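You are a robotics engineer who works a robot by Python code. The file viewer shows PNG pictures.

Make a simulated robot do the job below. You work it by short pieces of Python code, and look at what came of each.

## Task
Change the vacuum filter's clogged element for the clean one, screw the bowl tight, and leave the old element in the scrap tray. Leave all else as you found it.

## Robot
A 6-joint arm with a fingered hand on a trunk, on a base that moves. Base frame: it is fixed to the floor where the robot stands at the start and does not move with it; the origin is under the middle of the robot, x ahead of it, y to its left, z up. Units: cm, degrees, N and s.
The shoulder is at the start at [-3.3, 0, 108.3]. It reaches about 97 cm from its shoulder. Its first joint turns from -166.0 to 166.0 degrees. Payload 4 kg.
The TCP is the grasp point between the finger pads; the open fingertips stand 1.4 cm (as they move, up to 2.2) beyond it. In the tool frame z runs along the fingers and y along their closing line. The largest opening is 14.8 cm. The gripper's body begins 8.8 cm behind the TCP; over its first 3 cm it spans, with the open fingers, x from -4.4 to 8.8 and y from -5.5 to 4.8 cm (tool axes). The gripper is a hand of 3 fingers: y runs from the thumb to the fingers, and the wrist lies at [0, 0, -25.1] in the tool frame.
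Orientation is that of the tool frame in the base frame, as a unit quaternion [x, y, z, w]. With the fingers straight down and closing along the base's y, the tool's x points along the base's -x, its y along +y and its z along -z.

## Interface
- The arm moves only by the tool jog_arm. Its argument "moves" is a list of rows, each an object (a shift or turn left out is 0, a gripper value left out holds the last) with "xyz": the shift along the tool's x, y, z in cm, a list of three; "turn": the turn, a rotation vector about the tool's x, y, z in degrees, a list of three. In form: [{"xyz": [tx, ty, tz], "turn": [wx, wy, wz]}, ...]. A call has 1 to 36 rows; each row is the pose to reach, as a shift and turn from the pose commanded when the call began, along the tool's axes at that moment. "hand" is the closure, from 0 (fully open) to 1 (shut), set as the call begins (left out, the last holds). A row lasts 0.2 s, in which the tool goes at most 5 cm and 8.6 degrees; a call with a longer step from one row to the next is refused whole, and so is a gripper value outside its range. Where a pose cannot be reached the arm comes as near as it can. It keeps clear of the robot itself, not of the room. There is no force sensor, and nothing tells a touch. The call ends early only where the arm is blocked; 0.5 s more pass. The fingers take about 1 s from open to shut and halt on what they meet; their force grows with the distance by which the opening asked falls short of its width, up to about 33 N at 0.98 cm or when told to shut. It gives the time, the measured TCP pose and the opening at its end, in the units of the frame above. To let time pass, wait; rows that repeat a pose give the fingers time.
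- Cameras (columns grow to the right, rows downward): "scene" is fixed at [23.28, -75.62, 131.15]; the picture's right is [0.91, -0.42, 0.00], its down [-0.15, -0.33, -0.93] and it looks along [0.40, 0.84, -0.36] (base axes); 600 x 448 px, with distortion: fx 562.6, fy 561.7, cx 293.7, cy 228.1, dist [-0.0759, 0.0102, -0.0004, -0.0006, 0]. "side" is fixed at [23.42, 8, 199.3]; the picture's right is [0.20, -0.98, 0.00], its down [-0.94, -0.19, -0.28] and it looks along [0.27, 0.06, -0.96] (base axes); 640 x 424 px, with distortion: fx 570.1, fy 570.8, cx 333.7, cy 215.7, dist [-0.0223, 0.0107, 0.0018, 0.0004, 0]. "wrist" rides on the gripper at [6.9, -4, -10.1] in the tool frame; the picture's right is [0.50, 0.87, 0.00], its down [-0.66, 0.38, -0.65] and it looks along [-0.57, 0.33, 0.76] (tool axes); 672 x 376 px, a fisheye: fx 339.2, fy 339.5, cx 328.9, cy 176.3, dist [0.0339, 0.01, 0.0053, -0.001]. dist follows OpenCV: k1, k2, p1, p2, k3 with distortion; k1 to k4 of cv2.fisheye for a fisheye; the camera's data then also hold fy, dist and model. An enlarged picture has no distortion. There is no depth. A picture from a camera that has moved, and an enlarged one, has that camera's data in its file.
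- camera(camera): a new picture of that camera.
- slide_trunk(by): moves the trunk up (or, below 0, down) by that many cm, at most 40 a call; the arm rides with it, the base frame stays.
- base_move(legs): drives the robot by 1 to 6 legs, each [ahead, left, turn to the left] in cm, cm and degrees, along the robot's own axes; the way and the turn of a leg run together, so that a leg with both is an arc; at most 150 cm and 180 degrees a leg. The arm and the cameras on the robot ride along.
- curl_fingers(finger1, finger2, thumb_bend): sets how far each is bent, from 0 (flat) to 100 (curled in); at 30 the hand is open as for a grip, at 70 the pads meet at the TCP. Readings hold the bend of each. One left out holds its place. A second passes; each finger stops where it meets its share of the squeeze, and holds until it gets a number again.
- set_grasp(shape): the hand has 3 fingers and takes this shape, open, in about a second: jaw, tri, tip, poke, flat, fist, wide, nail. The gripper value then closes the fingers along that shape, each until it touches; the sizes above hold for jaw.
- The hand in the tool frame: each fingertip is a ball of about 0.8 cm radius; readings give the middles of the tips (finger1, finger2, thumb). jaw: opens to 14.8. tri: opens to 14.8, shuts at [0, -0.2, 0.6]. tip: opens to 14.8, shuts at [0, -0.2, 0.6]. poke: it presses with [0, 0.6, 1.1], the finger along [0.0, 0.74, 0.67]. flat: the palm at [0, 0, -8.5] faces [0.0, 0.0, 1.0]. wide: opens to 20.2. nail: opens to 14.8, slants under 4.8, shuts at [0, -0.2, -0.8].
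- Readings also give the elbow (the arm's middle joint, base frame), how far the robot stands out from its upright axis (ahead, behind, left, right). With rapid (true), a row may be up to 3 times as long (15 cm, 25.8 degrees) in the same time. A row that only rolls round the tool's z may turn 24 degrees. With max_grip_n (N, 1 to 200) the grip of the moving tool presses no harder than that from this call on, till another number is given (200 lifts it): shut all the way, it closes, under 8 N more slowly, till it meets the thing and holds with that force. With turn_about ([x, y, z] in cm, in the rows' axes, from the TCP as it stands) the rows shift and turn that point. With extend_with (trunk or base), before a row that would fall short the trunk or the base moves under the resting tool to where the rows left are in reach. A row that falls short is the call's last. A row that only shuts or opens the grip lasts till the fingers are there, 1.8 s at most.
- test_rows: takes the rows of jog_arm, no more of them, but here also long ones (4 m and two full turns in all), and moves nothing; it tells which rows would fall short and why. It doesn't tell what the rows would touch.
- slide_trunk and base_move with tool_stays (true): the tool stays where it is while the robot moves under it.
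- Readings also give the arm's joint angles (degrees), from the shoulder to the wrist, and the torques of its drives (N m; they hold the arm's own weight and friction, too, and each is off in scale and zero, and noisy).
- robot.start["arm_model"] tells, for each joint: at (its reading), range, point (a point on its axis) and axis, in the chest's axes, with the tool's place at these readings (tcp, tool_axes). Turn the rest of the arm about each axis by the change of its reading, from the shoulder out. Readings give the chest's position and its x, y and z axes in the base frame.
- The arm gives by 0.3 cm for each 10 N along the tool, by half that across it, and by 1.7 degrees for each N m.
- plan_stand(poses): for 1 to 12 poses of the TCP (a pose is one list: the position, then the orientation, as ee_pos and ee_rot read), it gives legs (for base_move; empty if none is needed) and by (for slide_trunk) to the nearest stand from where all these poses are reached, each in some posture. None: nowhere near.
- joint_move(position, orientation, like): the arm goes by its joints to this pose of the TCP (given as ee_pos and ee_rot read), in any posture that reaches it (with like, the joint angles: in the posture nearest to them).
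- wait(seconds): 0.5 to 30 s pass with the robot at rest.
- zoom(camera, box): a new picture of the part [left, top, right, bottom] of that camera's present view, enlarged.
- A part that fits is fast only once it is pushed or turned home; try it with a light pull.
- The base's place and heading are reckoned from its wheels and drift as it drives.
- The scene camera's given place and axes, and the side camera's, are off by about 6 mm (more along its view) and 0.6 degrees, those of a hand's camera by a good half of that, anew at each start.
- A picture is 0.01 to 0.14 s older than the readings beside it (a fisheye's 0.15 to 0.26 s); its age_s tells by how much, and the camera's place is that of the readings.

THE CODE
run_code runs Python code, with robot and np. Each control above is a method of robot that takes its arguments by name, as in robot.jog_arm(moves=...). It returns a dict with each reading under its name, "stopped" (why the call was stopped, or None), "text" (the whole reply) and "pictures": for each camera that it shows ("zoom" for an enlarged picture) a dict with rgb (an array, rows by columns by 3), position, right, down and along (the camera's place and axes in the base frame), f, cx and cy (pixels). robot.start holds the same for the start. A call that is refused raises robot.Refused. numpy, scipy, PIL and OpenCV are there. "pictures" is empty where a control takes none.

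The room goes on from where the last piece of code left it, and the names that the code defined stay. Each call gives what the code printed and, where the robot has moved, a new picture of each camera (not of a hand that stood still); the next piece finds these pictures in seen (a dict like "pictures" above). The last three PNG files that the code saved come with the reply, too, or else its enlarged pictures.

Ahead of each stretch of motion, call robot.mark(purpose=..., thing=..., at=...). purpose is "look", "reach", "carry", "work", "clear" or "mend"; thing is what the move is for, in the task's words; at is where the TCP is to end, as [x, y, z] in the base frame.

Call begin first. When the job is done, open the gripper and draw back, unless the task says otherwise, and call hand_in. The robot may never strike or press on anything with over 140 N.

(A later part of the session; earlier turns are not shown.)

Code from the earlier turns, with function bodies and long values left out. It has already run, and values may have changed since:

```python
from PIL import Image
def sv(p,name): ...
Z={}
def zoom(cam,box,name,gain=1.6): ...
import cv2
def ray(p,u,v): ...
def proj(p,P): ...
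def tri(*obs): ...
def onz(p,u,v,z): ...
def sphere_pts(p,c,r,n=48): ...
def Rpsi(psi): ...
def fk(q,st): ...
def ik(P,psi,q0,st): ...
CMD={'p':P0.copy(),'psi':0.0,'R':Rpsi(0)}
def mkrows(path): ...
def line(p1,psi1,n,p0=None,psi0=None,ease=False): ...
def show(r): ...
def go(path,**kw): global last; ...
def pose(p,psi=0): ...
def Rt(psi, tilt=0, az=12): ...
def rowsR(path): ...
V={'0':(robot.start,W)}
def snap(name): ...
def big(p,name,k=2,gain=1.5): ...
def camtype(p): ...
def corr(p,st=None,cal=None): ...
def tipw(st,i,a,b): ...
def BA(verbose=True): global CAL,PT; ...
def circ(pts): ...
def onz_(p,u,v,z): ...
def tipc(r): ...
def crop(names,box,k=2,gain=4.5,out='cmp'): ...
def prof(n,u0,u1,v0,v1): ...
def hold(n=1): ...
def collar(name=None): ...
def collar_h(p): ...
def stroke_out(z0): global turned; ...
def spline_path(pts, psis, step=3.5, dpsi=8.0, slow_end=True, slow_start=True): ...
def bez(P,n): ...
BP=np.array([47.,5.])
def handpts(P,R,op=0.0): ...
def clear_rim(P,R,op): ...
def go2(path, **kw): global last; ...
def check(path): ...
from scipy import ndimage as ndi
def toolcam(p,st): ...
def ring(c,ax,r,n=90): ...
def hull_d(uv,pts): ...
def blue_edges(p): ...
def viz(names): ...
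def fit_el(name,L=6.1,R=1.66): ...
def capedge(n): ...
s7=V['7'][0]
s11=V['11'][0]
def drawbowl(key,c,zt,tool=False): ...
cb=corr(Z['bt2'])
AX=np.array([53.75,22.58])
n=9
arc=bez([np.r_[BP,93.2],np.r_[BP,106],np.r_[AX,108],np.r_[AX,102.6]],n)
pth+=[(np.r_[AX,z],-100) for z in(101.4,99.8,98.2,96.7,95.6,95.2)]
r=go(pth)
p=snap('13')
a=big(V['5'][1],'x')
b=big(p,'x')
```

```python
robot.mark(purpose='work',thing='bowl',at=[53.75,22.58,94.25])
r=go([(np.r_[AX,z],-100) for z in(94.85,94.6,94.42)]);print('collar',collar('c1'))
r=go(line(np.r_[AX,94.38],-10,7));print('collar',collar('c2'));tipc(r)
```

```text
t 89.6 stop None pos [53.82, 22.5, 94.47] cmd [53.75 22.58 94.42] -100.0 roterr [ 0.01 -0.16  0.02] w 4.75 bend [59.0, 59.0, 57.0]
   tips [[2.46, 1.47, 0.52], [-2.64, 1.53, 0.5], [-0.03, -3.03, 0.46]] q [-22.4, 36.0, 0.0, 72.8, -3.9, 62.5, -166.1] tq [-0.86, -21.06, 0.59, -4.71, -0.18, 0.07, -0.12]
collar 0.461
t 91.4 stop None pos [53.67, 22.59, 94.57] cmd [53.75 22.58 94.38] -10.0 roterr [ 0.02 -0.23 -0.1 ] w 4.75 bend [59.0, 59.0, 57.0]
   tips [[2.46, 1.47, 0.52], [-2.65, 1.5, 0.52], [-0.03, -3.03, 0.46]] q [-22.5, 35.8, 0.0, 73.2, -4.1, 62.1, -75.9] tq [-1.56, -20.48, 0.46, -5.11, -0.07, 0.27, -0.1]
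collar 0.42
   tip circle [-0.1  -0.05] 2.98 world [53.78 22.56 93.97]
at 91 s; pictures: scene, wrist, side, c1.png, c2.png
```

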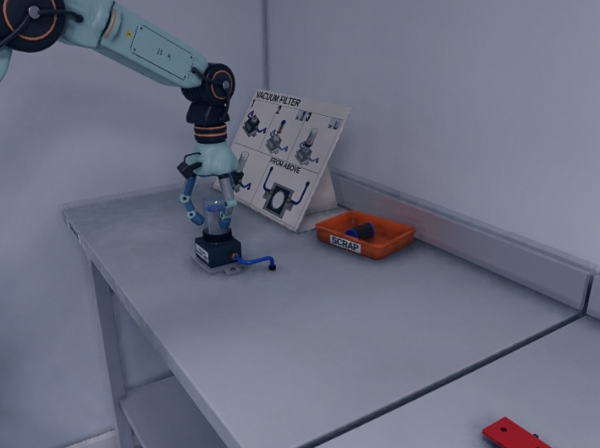

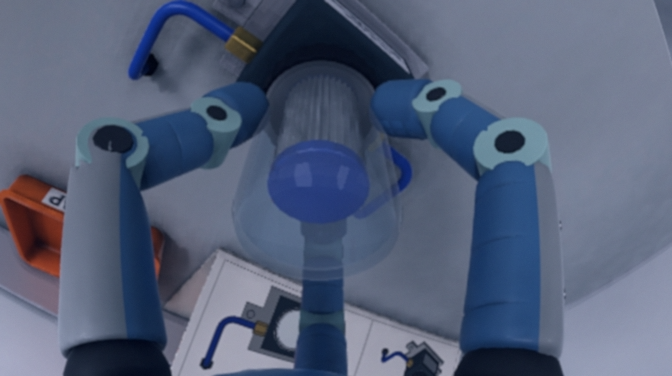

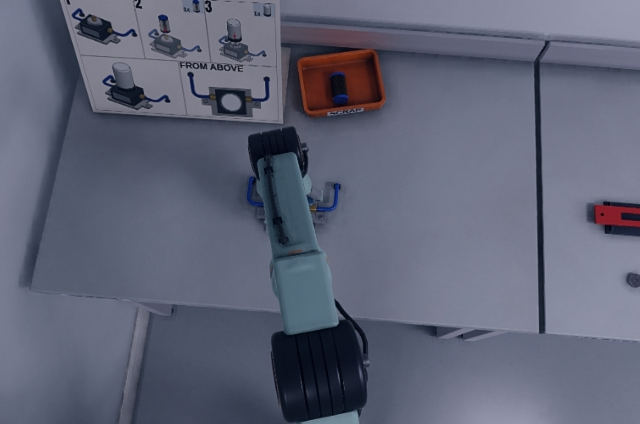

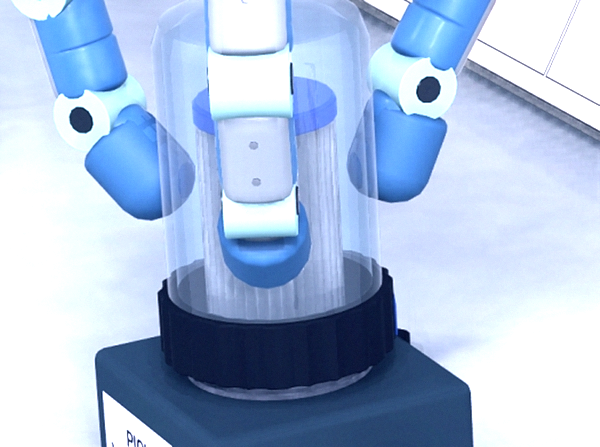

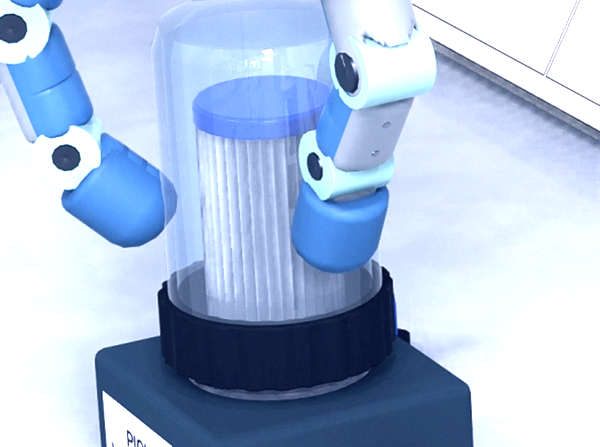

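```python
r=go(line(np.r_[AX,94.33],230,12));h=collar('c2');print('collar',h)
def rewind(z0,psi=-100):
    robot.mark(purpose='reach',thing='bowl',at=[53.75,22.58,z0])
    n=int(np.ceil(abs(psi-CMD['psi'])/22.5))
    go(hold(1)+line(np.r_[AX,z0],psi,n),hand=0.56)
    r=go(hold(1),hand=1.0);tipc(r)
for k in range(2):
    if abs(h-(0.318-0.14*k))>0.03: print('unexpected');break
    z0=round(94.2+h,2);rewind(z0)
    robot.mark(purpose='work',thing='bowl',at=[53.75,22.58,z0-.25])
    r=go(line(np.r_[AX,z0-.25],230,16));h=collar('c2');print('collar',h)
```

```text
t 94.1 stop None pos [53.86, 22.43, 94.28] cmd [53.75 22.58 94.33] 230.0 roterr [-0.05 -0.1   0.16] w 4.75 bend [59.0, 59.0, 57.0]
   tips [[2.5, 1.35, 0.42], [-2.65, 1.5, 0.52], [-0.03, -3.03, 0.46]] q [-22.4, 36.1, 0.0, 72.9, -3.9, 62.4, 164.0] tq [-2.32, -21.85, 0.54, -5.92, -0.05, 0.01, -0.1]
collar 0.316
t 98.4 stop None pos [53.81, 22.61, 94.43] cmd [53.75 22.58 94.52] -100.0 roterr [-0.07 -0.09 -0.39] w 6.58 bend [52.0, 52.0, 52.0]
   tips [[3.54, 1.96, 0.7], [-3.54, 2.04, 0.61], [0.03, -4.06, 0.58]] q [-22.5, 36.1, 0.0, 72.7, -4.0, 62.8, -166.3] tq [-2.18, -22.22, 0.38, -5.86, -0.02, -0.05, -0.05]
t 99.7 stop None pos [53.76, 22.45, 94.54] cmd [53.75 22.58 94.52] -100.0 roterr [-0.16 -0.01 -0.14] w 4.73 bend [58.0, 58.0, 57.0]
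   tips [[2.59, 1.48, 0.46], [-2.6, 1.61, 0.51], [0.01, -2.96, 0.54]] q [-22.5, 36.1, 0.0, 72.7, -4.0, 62.7, -166.0] tq [-2.32, -22.51, 0.33, -6.18, 0.08, 0.25, -0.12]
   tip circle [-0.04  0.04] 3.0 world [53.71 22.48 93.94]
t 103.6 stop None pos [53.84, 22.57, 94.15] cmd [53.75 22.58 94.27] 230.0 roterr [ 0.06 -0.15  0.16] w 4.69 bend [59.0, 59.0, 58.0]
   tips [[2.47, 1.49, 0.53], [-2.6, 1.61, 0.51], [0.05, -2.9, 0.47]] q [-22.4, 36.1, 0.0, 73.1, -3.9, 62.1, 164.2] tq [-3.03, -21.77, 0.5, -5.24, 0.22, 0.58, -0.06]
collar 0.175
t 108.1 stop None pos [53.72, 22.59, 94.33] cmd [53.75 22.58 94.38] -100.0 roterr [-0.07 -0.09 -0.3 ] w 6.72 bend [52.0, 52.0, 52.0]
   tips [[3.51, 2.12, 0.48], [-3.56, 2.07, 0.59], [-0.01, -4.07, 0.51]] q [-22.4, 36.1, 0.0, 72.8, -3.8, 62.5, -166.3] tq [-2.49, -22.62, 0.63, -5.59, -0.02, -0.07, -0.06]
t 110.0 stop None pos [53.88, 22.59, 94.19] cmd [53.75 22.58 94.38] -100.0 roterr [-0.15 -0.18 -0.14] w 4.55 bend [59.0, 59.0, 57.0]
   tips [[2.57, 1.49, 0.65], [-2.5, 1.49, 0.49], [-0.03, -2.96, 0.51]] q [-22.4, 36.2, 0.0, 72.9, -3.9, 62.4, -166.1] tq [-0.84, -25.3, 0.16, -6.94, -0.12, 0.43, -0.07]
   tip circle [ 0.03 -0.01] 2.95 world [53.9  22.56 93.59]
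t 113.7 stop None pos [53.82, 22.51, 94.08] cmd [53.75 22.58 94.13] 230.0 roterr [-0.2  -0.16  0.16] w 4.57 bend [59.0, 59.0, 57.0]
   tips [[2.56, 1.47, 0.55], [-2.53, 1.56, 0.54], [-0.03, -2.96, 0.51]] q [-22.4, 36.4, 0.0, 72.8, -3.8, 62.4, 164.2] tq [-1.55, -23.75, 0.72, -7.08, -0.02, -0.07, -0.03]
collar 0.036
at 114 s; pictures: scene, wrist, side, c2.png
```

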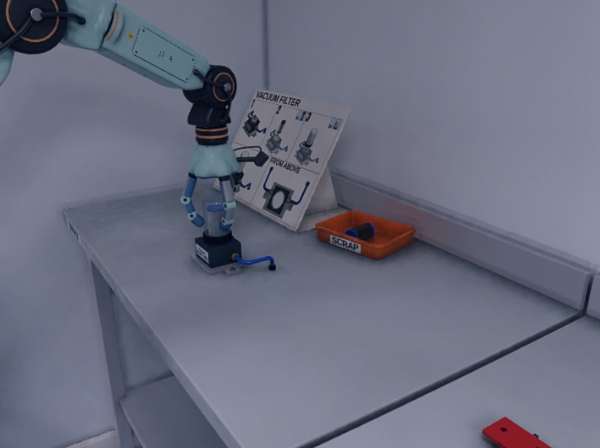

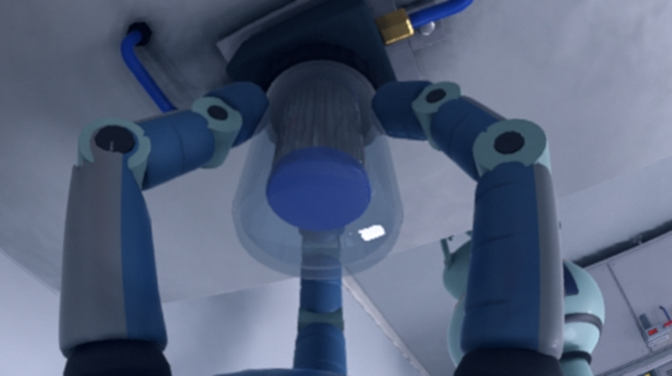

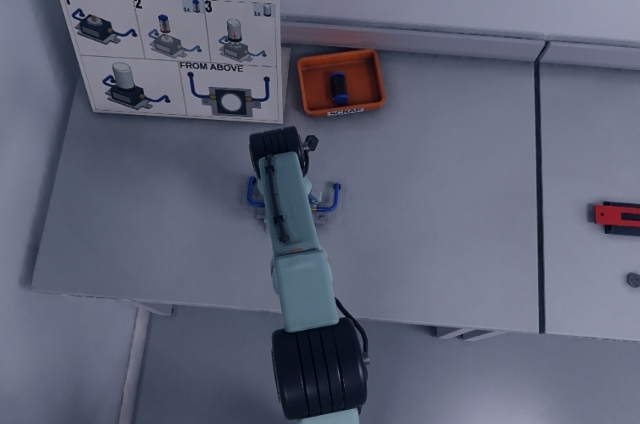

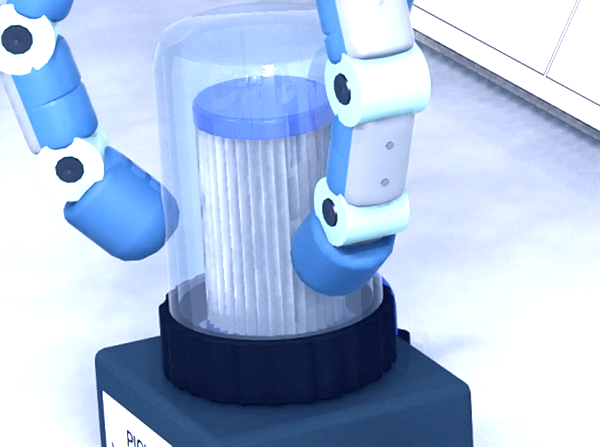

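```python
rewind(94.24,85)
robot.mark(purpose='work',thing='bowl',at=[53.75,22.58,94.1])
r=go(line(np.r_[AX,94.1],155,6));print('collar',collar('c2'))
for psi in(165,175):
    r=go(line(np.r_[AX,94.1],psi,2));print('collar',collar('c2'))
    if abs(r['joint torques'][6]+.1)>0.5: break
```

```text
t 117.1 stop None pos [53.73, 22.57, 94.36] cmd [53.75 22.58 94.24] 85.0 roterr [ 0.08 -0.08  0.06] w 6.47 bend [52.0, 52.0, 53.0]
   tips [[3.54, 2.09, 0.64], [-3.51, 1.99, 0.66], [-0.07, -4.11, 0.58]] q [-22.5, 36.1, 0.0, 73.1, -4.1, 62.2, 19.3] tq [-2.02, -21.92, 0.42, -5.77, 0.1, -0.03, -0.1]
t 118.7 stop None pos [53.68, 22.57, 94.21] cmd [53.75 22.58 94.24] 85.0 roterr [ 0.17 -0.15 -0.11] w 4.46 bend [58.0, 58.0, 58.0]
   tips [[2.55, 1.6, 0.51], [-2.6, 1.66, 0.53], [-0.07, -2.77, 0.52]] q [-22.5, 36.1, 0.0, 73.2, -4.1, 62.1, 19.2] tq [-1.73, -24.25, 0.55, -7.37, -0.03, -0.64, -0.1]
   tip circle [-0.04  0.18] 2.95 world [53.86 22.54 93.61]
t 120.3 stop None pos [53.79, 22.67, 94.09] cmd [53.75 22.58 94.1 ] 155.0 roterr [ 0.25 -0.06 -0.29] w 4.53 bend [58.0, 58.0, 58.0]
   tips [[2.7, 1.55, 0.53], [-2.52, 1.53, 0.47], [-0.02, -2.93, 0.5]] q [-22.5, 36.3, 0.0, 73.1, -3.8, 62.1, 88.7] tq [0.86, -22.33, 0.37, -6.29, -0.79, -0.43, 0.12]
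collar 0.006
t 121.1 stop None pos [53.79, 22.66, 94.1] cmd [53.75 22.58 94.1 ] 165.0 roterr [ 0.45  0.06 -0.4 ] w 4.5 bend [58.0, 59.0, 58.0]
   tips [[2.63, 1.41, 0.47], [-2.52, 1.53, 0.47], [-0.02, -2.93, 0.5]] q [-22.4, 36.2, 0.0, 73.2, -3.6, 62.0, 98.3] tq [1.42, -22.73, 0.15, -7.36, -0.79, -0.45, 0.2]
collar 0.004
t 121.7 stop None pos [53.79, 22.67, 94.09] cmd [53.75 22.58 94.1 ] 175.0 roterr [ 0.11  0.   -0.84] w 4.51 bend [58.0, 59.0, 58.0]
   tips [[2.63, 1.41, 0.47], [-2.52, 1.53, 0.47], [-0.02, -2.93, 0.5]] q [-22.5, 36.2, 0.0, 73.2, -3.9, 61.9, 108.1] tq [1.51, -23.23, 0.53, -6.98, -0.76, -0.54, 0.31]
collar 0.001
at 122 s; pictures: scene, wrist, side, c2.png
```

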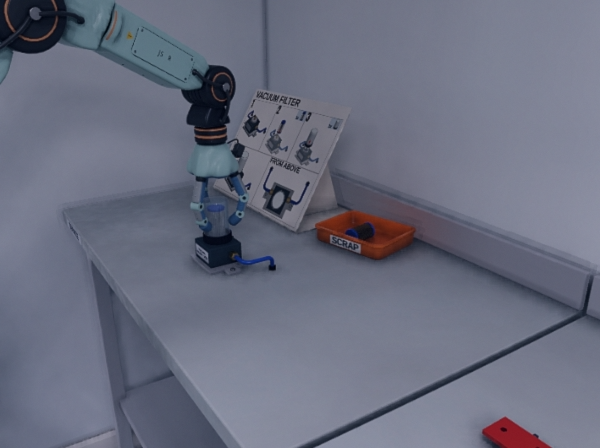

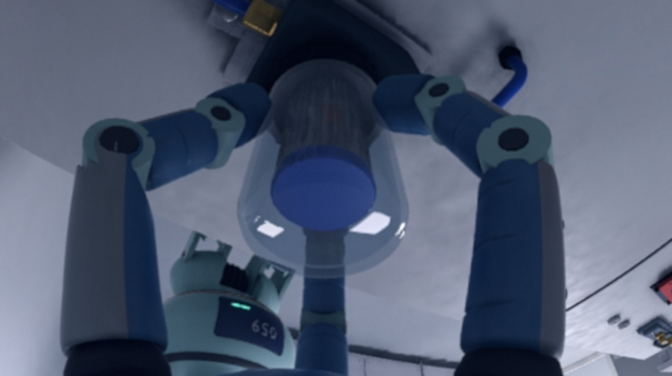

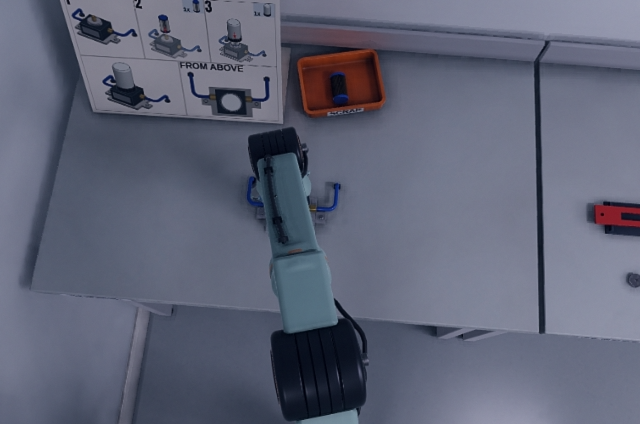

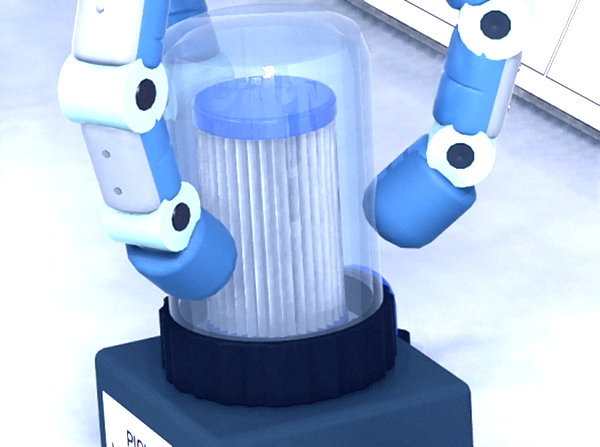

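```python
def knurl(n):
    # brightness along the collar's face, by angle
    im=cv2.GaussianBlur(Z[n]['rgb'].astype(float).mean(2),(0,0),1.0);a=np.radians(np.arange(-60,60.01,.5));out=0
    for dv in range(8,52,2): out=out+ndi.map_coordinates(im,[297+44*np.cos(a)+dv-3*np.sin(a),279+117*np.sin(a)+dv*.06],order=1)
    out=out/22;return out-ndi.gaussian_filter1d(out,20)
def kshift(n0,n1):
    a,b=knurl(n0),knurl(n1);s=np.arange(-16,17);c=[np.corrcoef(a[30:-30],b[30+k:len(b)-30+k])[0,1] for k in s]
    return s[int(np.argmax(c))]*.5,round(max(c),2)
Z['k175']=Z['c2'];prev='k175'
for psi in(181,187):
    r=go(line(np.r_[AX,94.1],psi,2));nm='k%d'%psi;print('collar',collar(nm),'knurl shift',kshift(prev,nm));prev=nm
    if r['joint torques'][6]+.1>0.9: break
crop(['k175','k181',prev],[140,290,420,415],3,7)
```

```text
t 122.6 stop None pos [53.51, 22.54, 94.06] cmd [53.75 22.58 94.1 ] 181.0 roterr [ 0.34 -0.12 -1.92] w 4.52 bend [58.0, 59.0, 58.0]
   tips [[2.86, 1.2, 0.5], [-2.29, 1.74, 0.5], [-0.02, -2.93, 0.5]] q [-22.4, 36.1, 0.0, 73.4, -3.6, 61.8, 113.1] tq [1.56, -23.75, 0.8, -7.96, -0.68, -1.42, 0.74]
collar 0.001 knurl shift (np.float64(-1.0), np.float64(0.9))
t 123.5 stop None pos [53.63, 22.71, 94.04] cmd [53.75 22.58 94.1 ] 187.0 roterr [ 0.13  0.22 -1.96] w 4.52 bend [58.0, 59.0, 58.0]
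   tips [[2.94, 1.17, 0.49], [-2.29, 1.74, 0.5], [-0.02, -2.93, 0.5]] q [-22.6, 36.0, 0.0, 73.6, -4.1, 61.6, 119.4] tq [2.01, -23.01, 0.48, -7.55, -0.64, -0.42, 0.72]
collar -0.001 knurl shift (np.float64(0.0), np.float64(0.95))
at 123 s; pictures: scene, wrist, side, k181.png, k187.png, cmp.png
```

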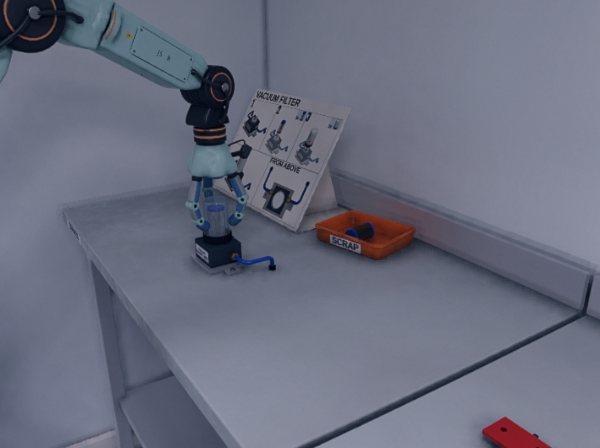

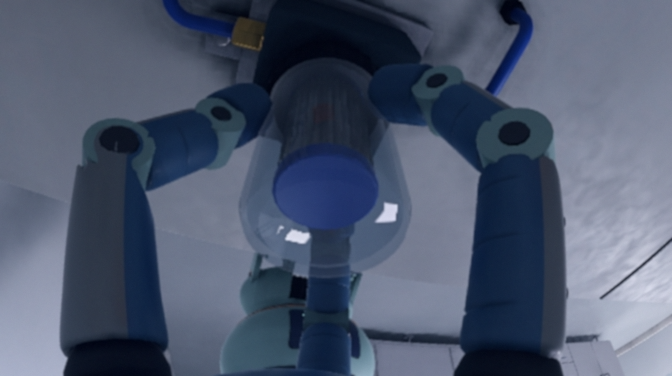

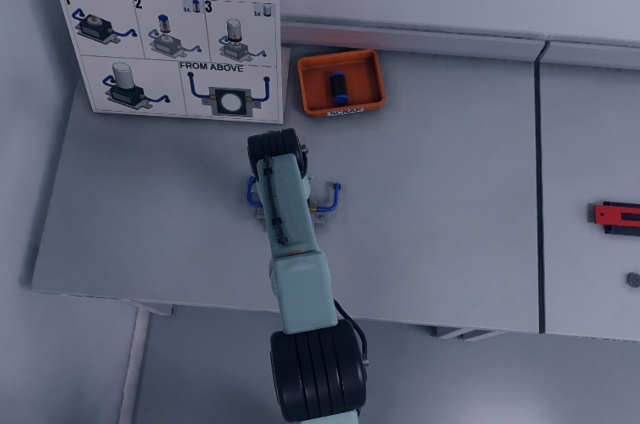

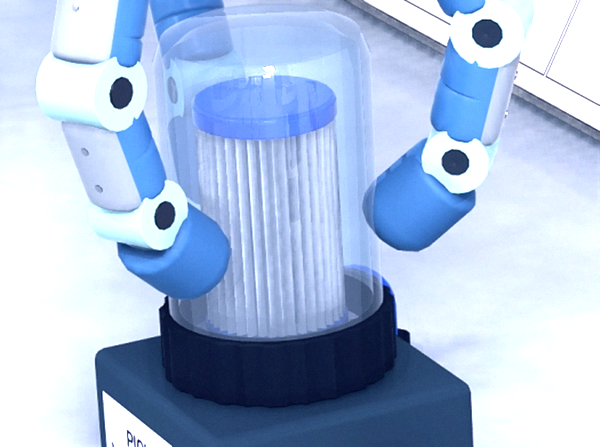

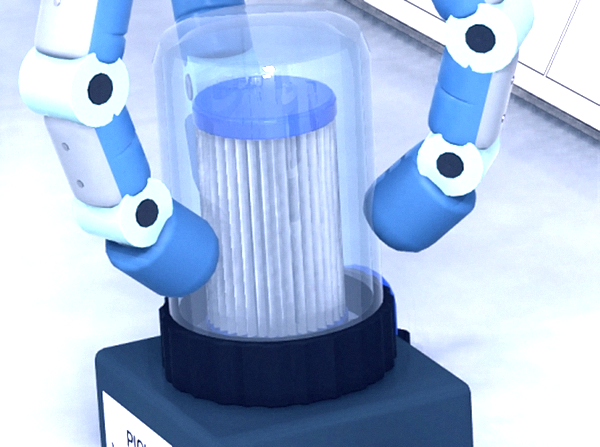

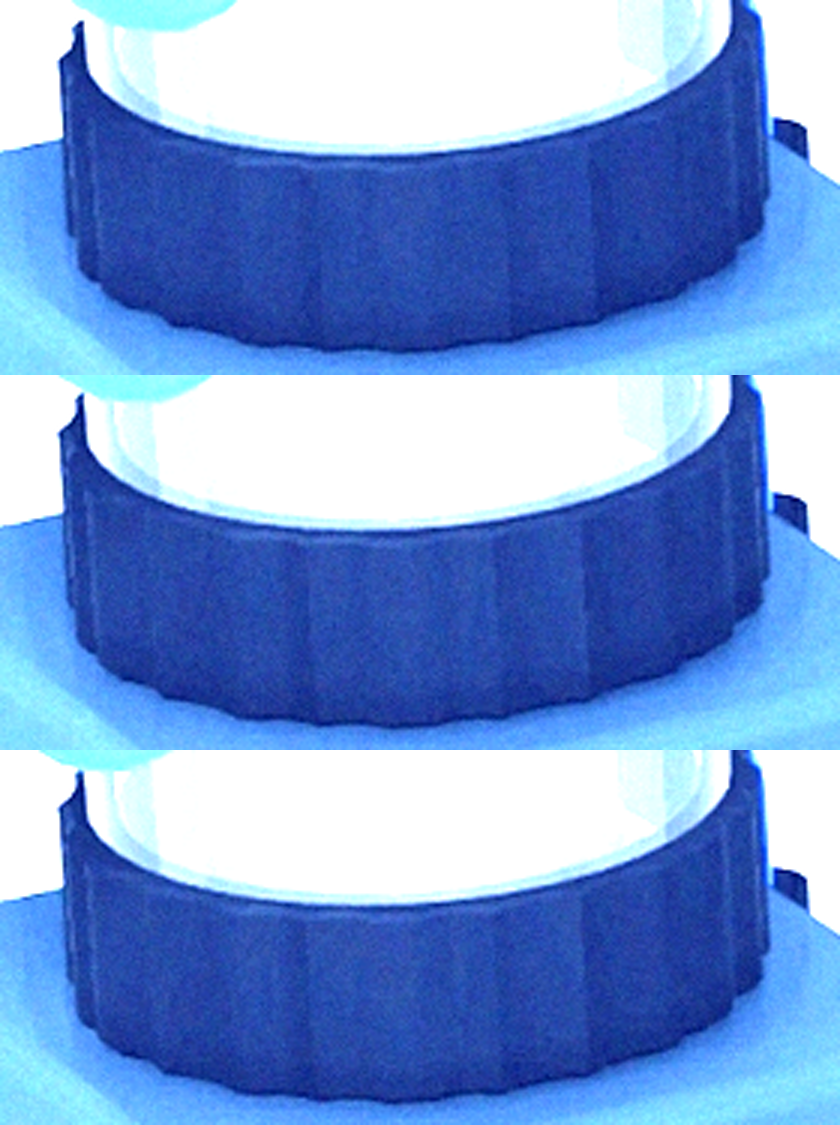

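```python
robot.mark(purpose='clear',thing='bowl',at=[44,12,112])
pth=hold(1)+[(np.r_[AX,z],187) for z in(96,99,102)]
arc=bez([np.r_[AX,102],np.r_[AX,108],[44,12,112]],5)
pth+=[(p,187) for p in arc]
r=go(pth,hand=0.0)
print('collar',collar('fin'),'knurl shift',kshift('k187','fin'))
zoom('side',[225,35,410,250],'fin2',1.6)
zoom('scene',[180,180,430,300],'fin3',1.8)
now=robot.camera(camera='side')['pictures']['side']
```

```text
t 127.0 stop None pos [44.03, 11.92, 112.04] cmd [ 44.  12. 112.] 187.0 roterr [ 0.24  0.21 -0.  ] w 14.77 bend [30.0, 30.0, 30.0]
   tips [[7.1, 4.06, 0.64], [-7.05, 4.09, 0.59], [-0.03, -8.25, 0.62]] q [-15.8, 7.7, 0.0, 89.3, -2.6, 73.6, 113.3] tq [-1.75, -14.59, -0.15, -6.28, -0.01, 0.03, -0.07]
collar -0.006 knurl shift (np.float64(0.0), np.float64(0.93))
at 127 s; pictures: scene, wrist, side, fin.png, fin2.png, fin3.png
```

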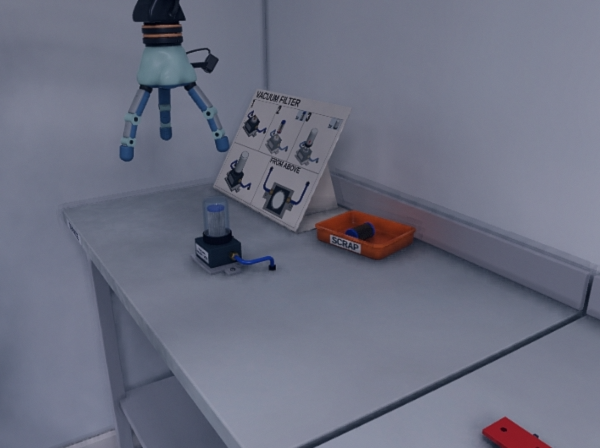

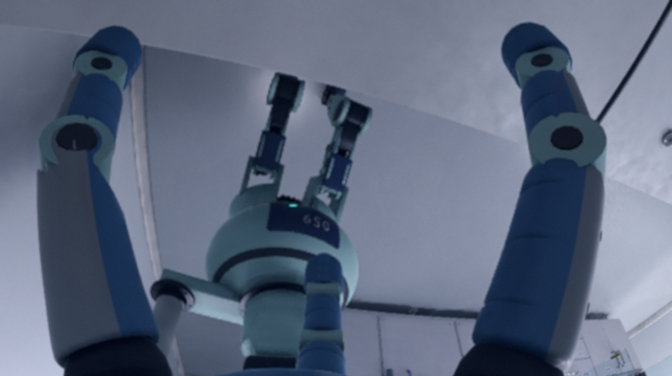

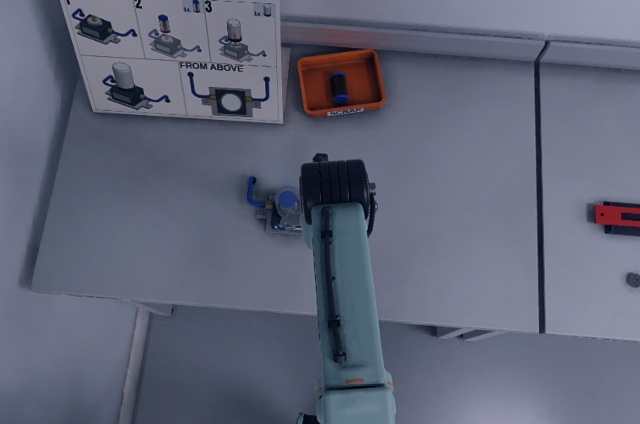

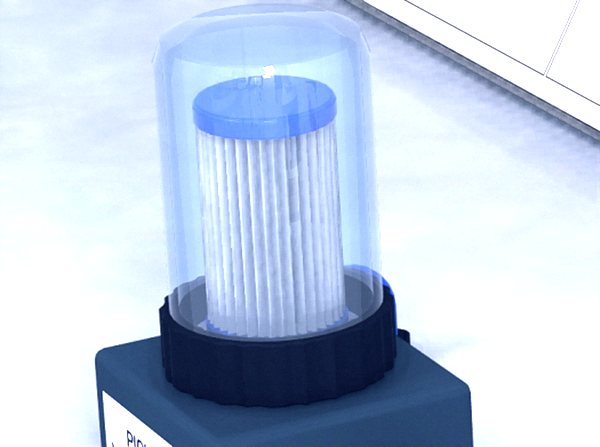

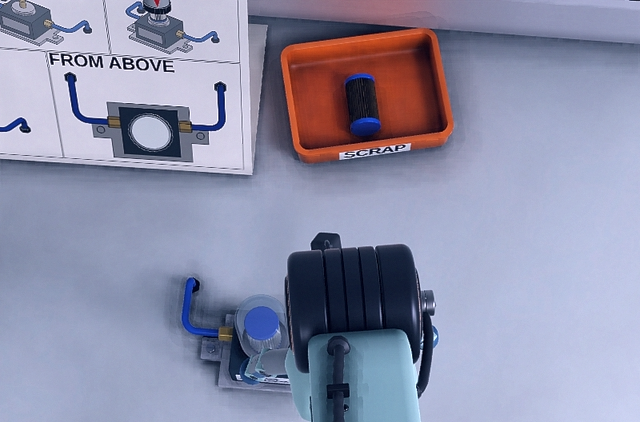

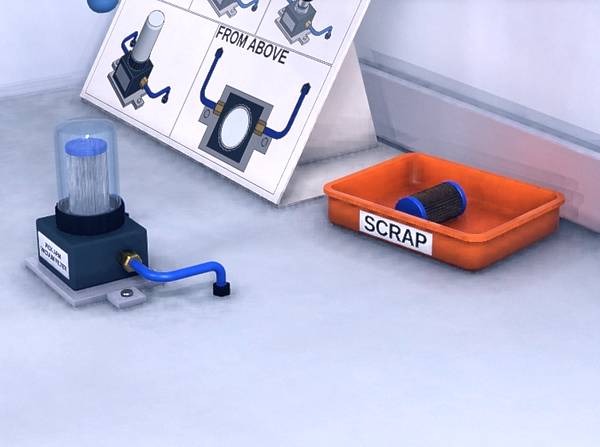

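Request:
hand_in()

```text
Handed in.
```

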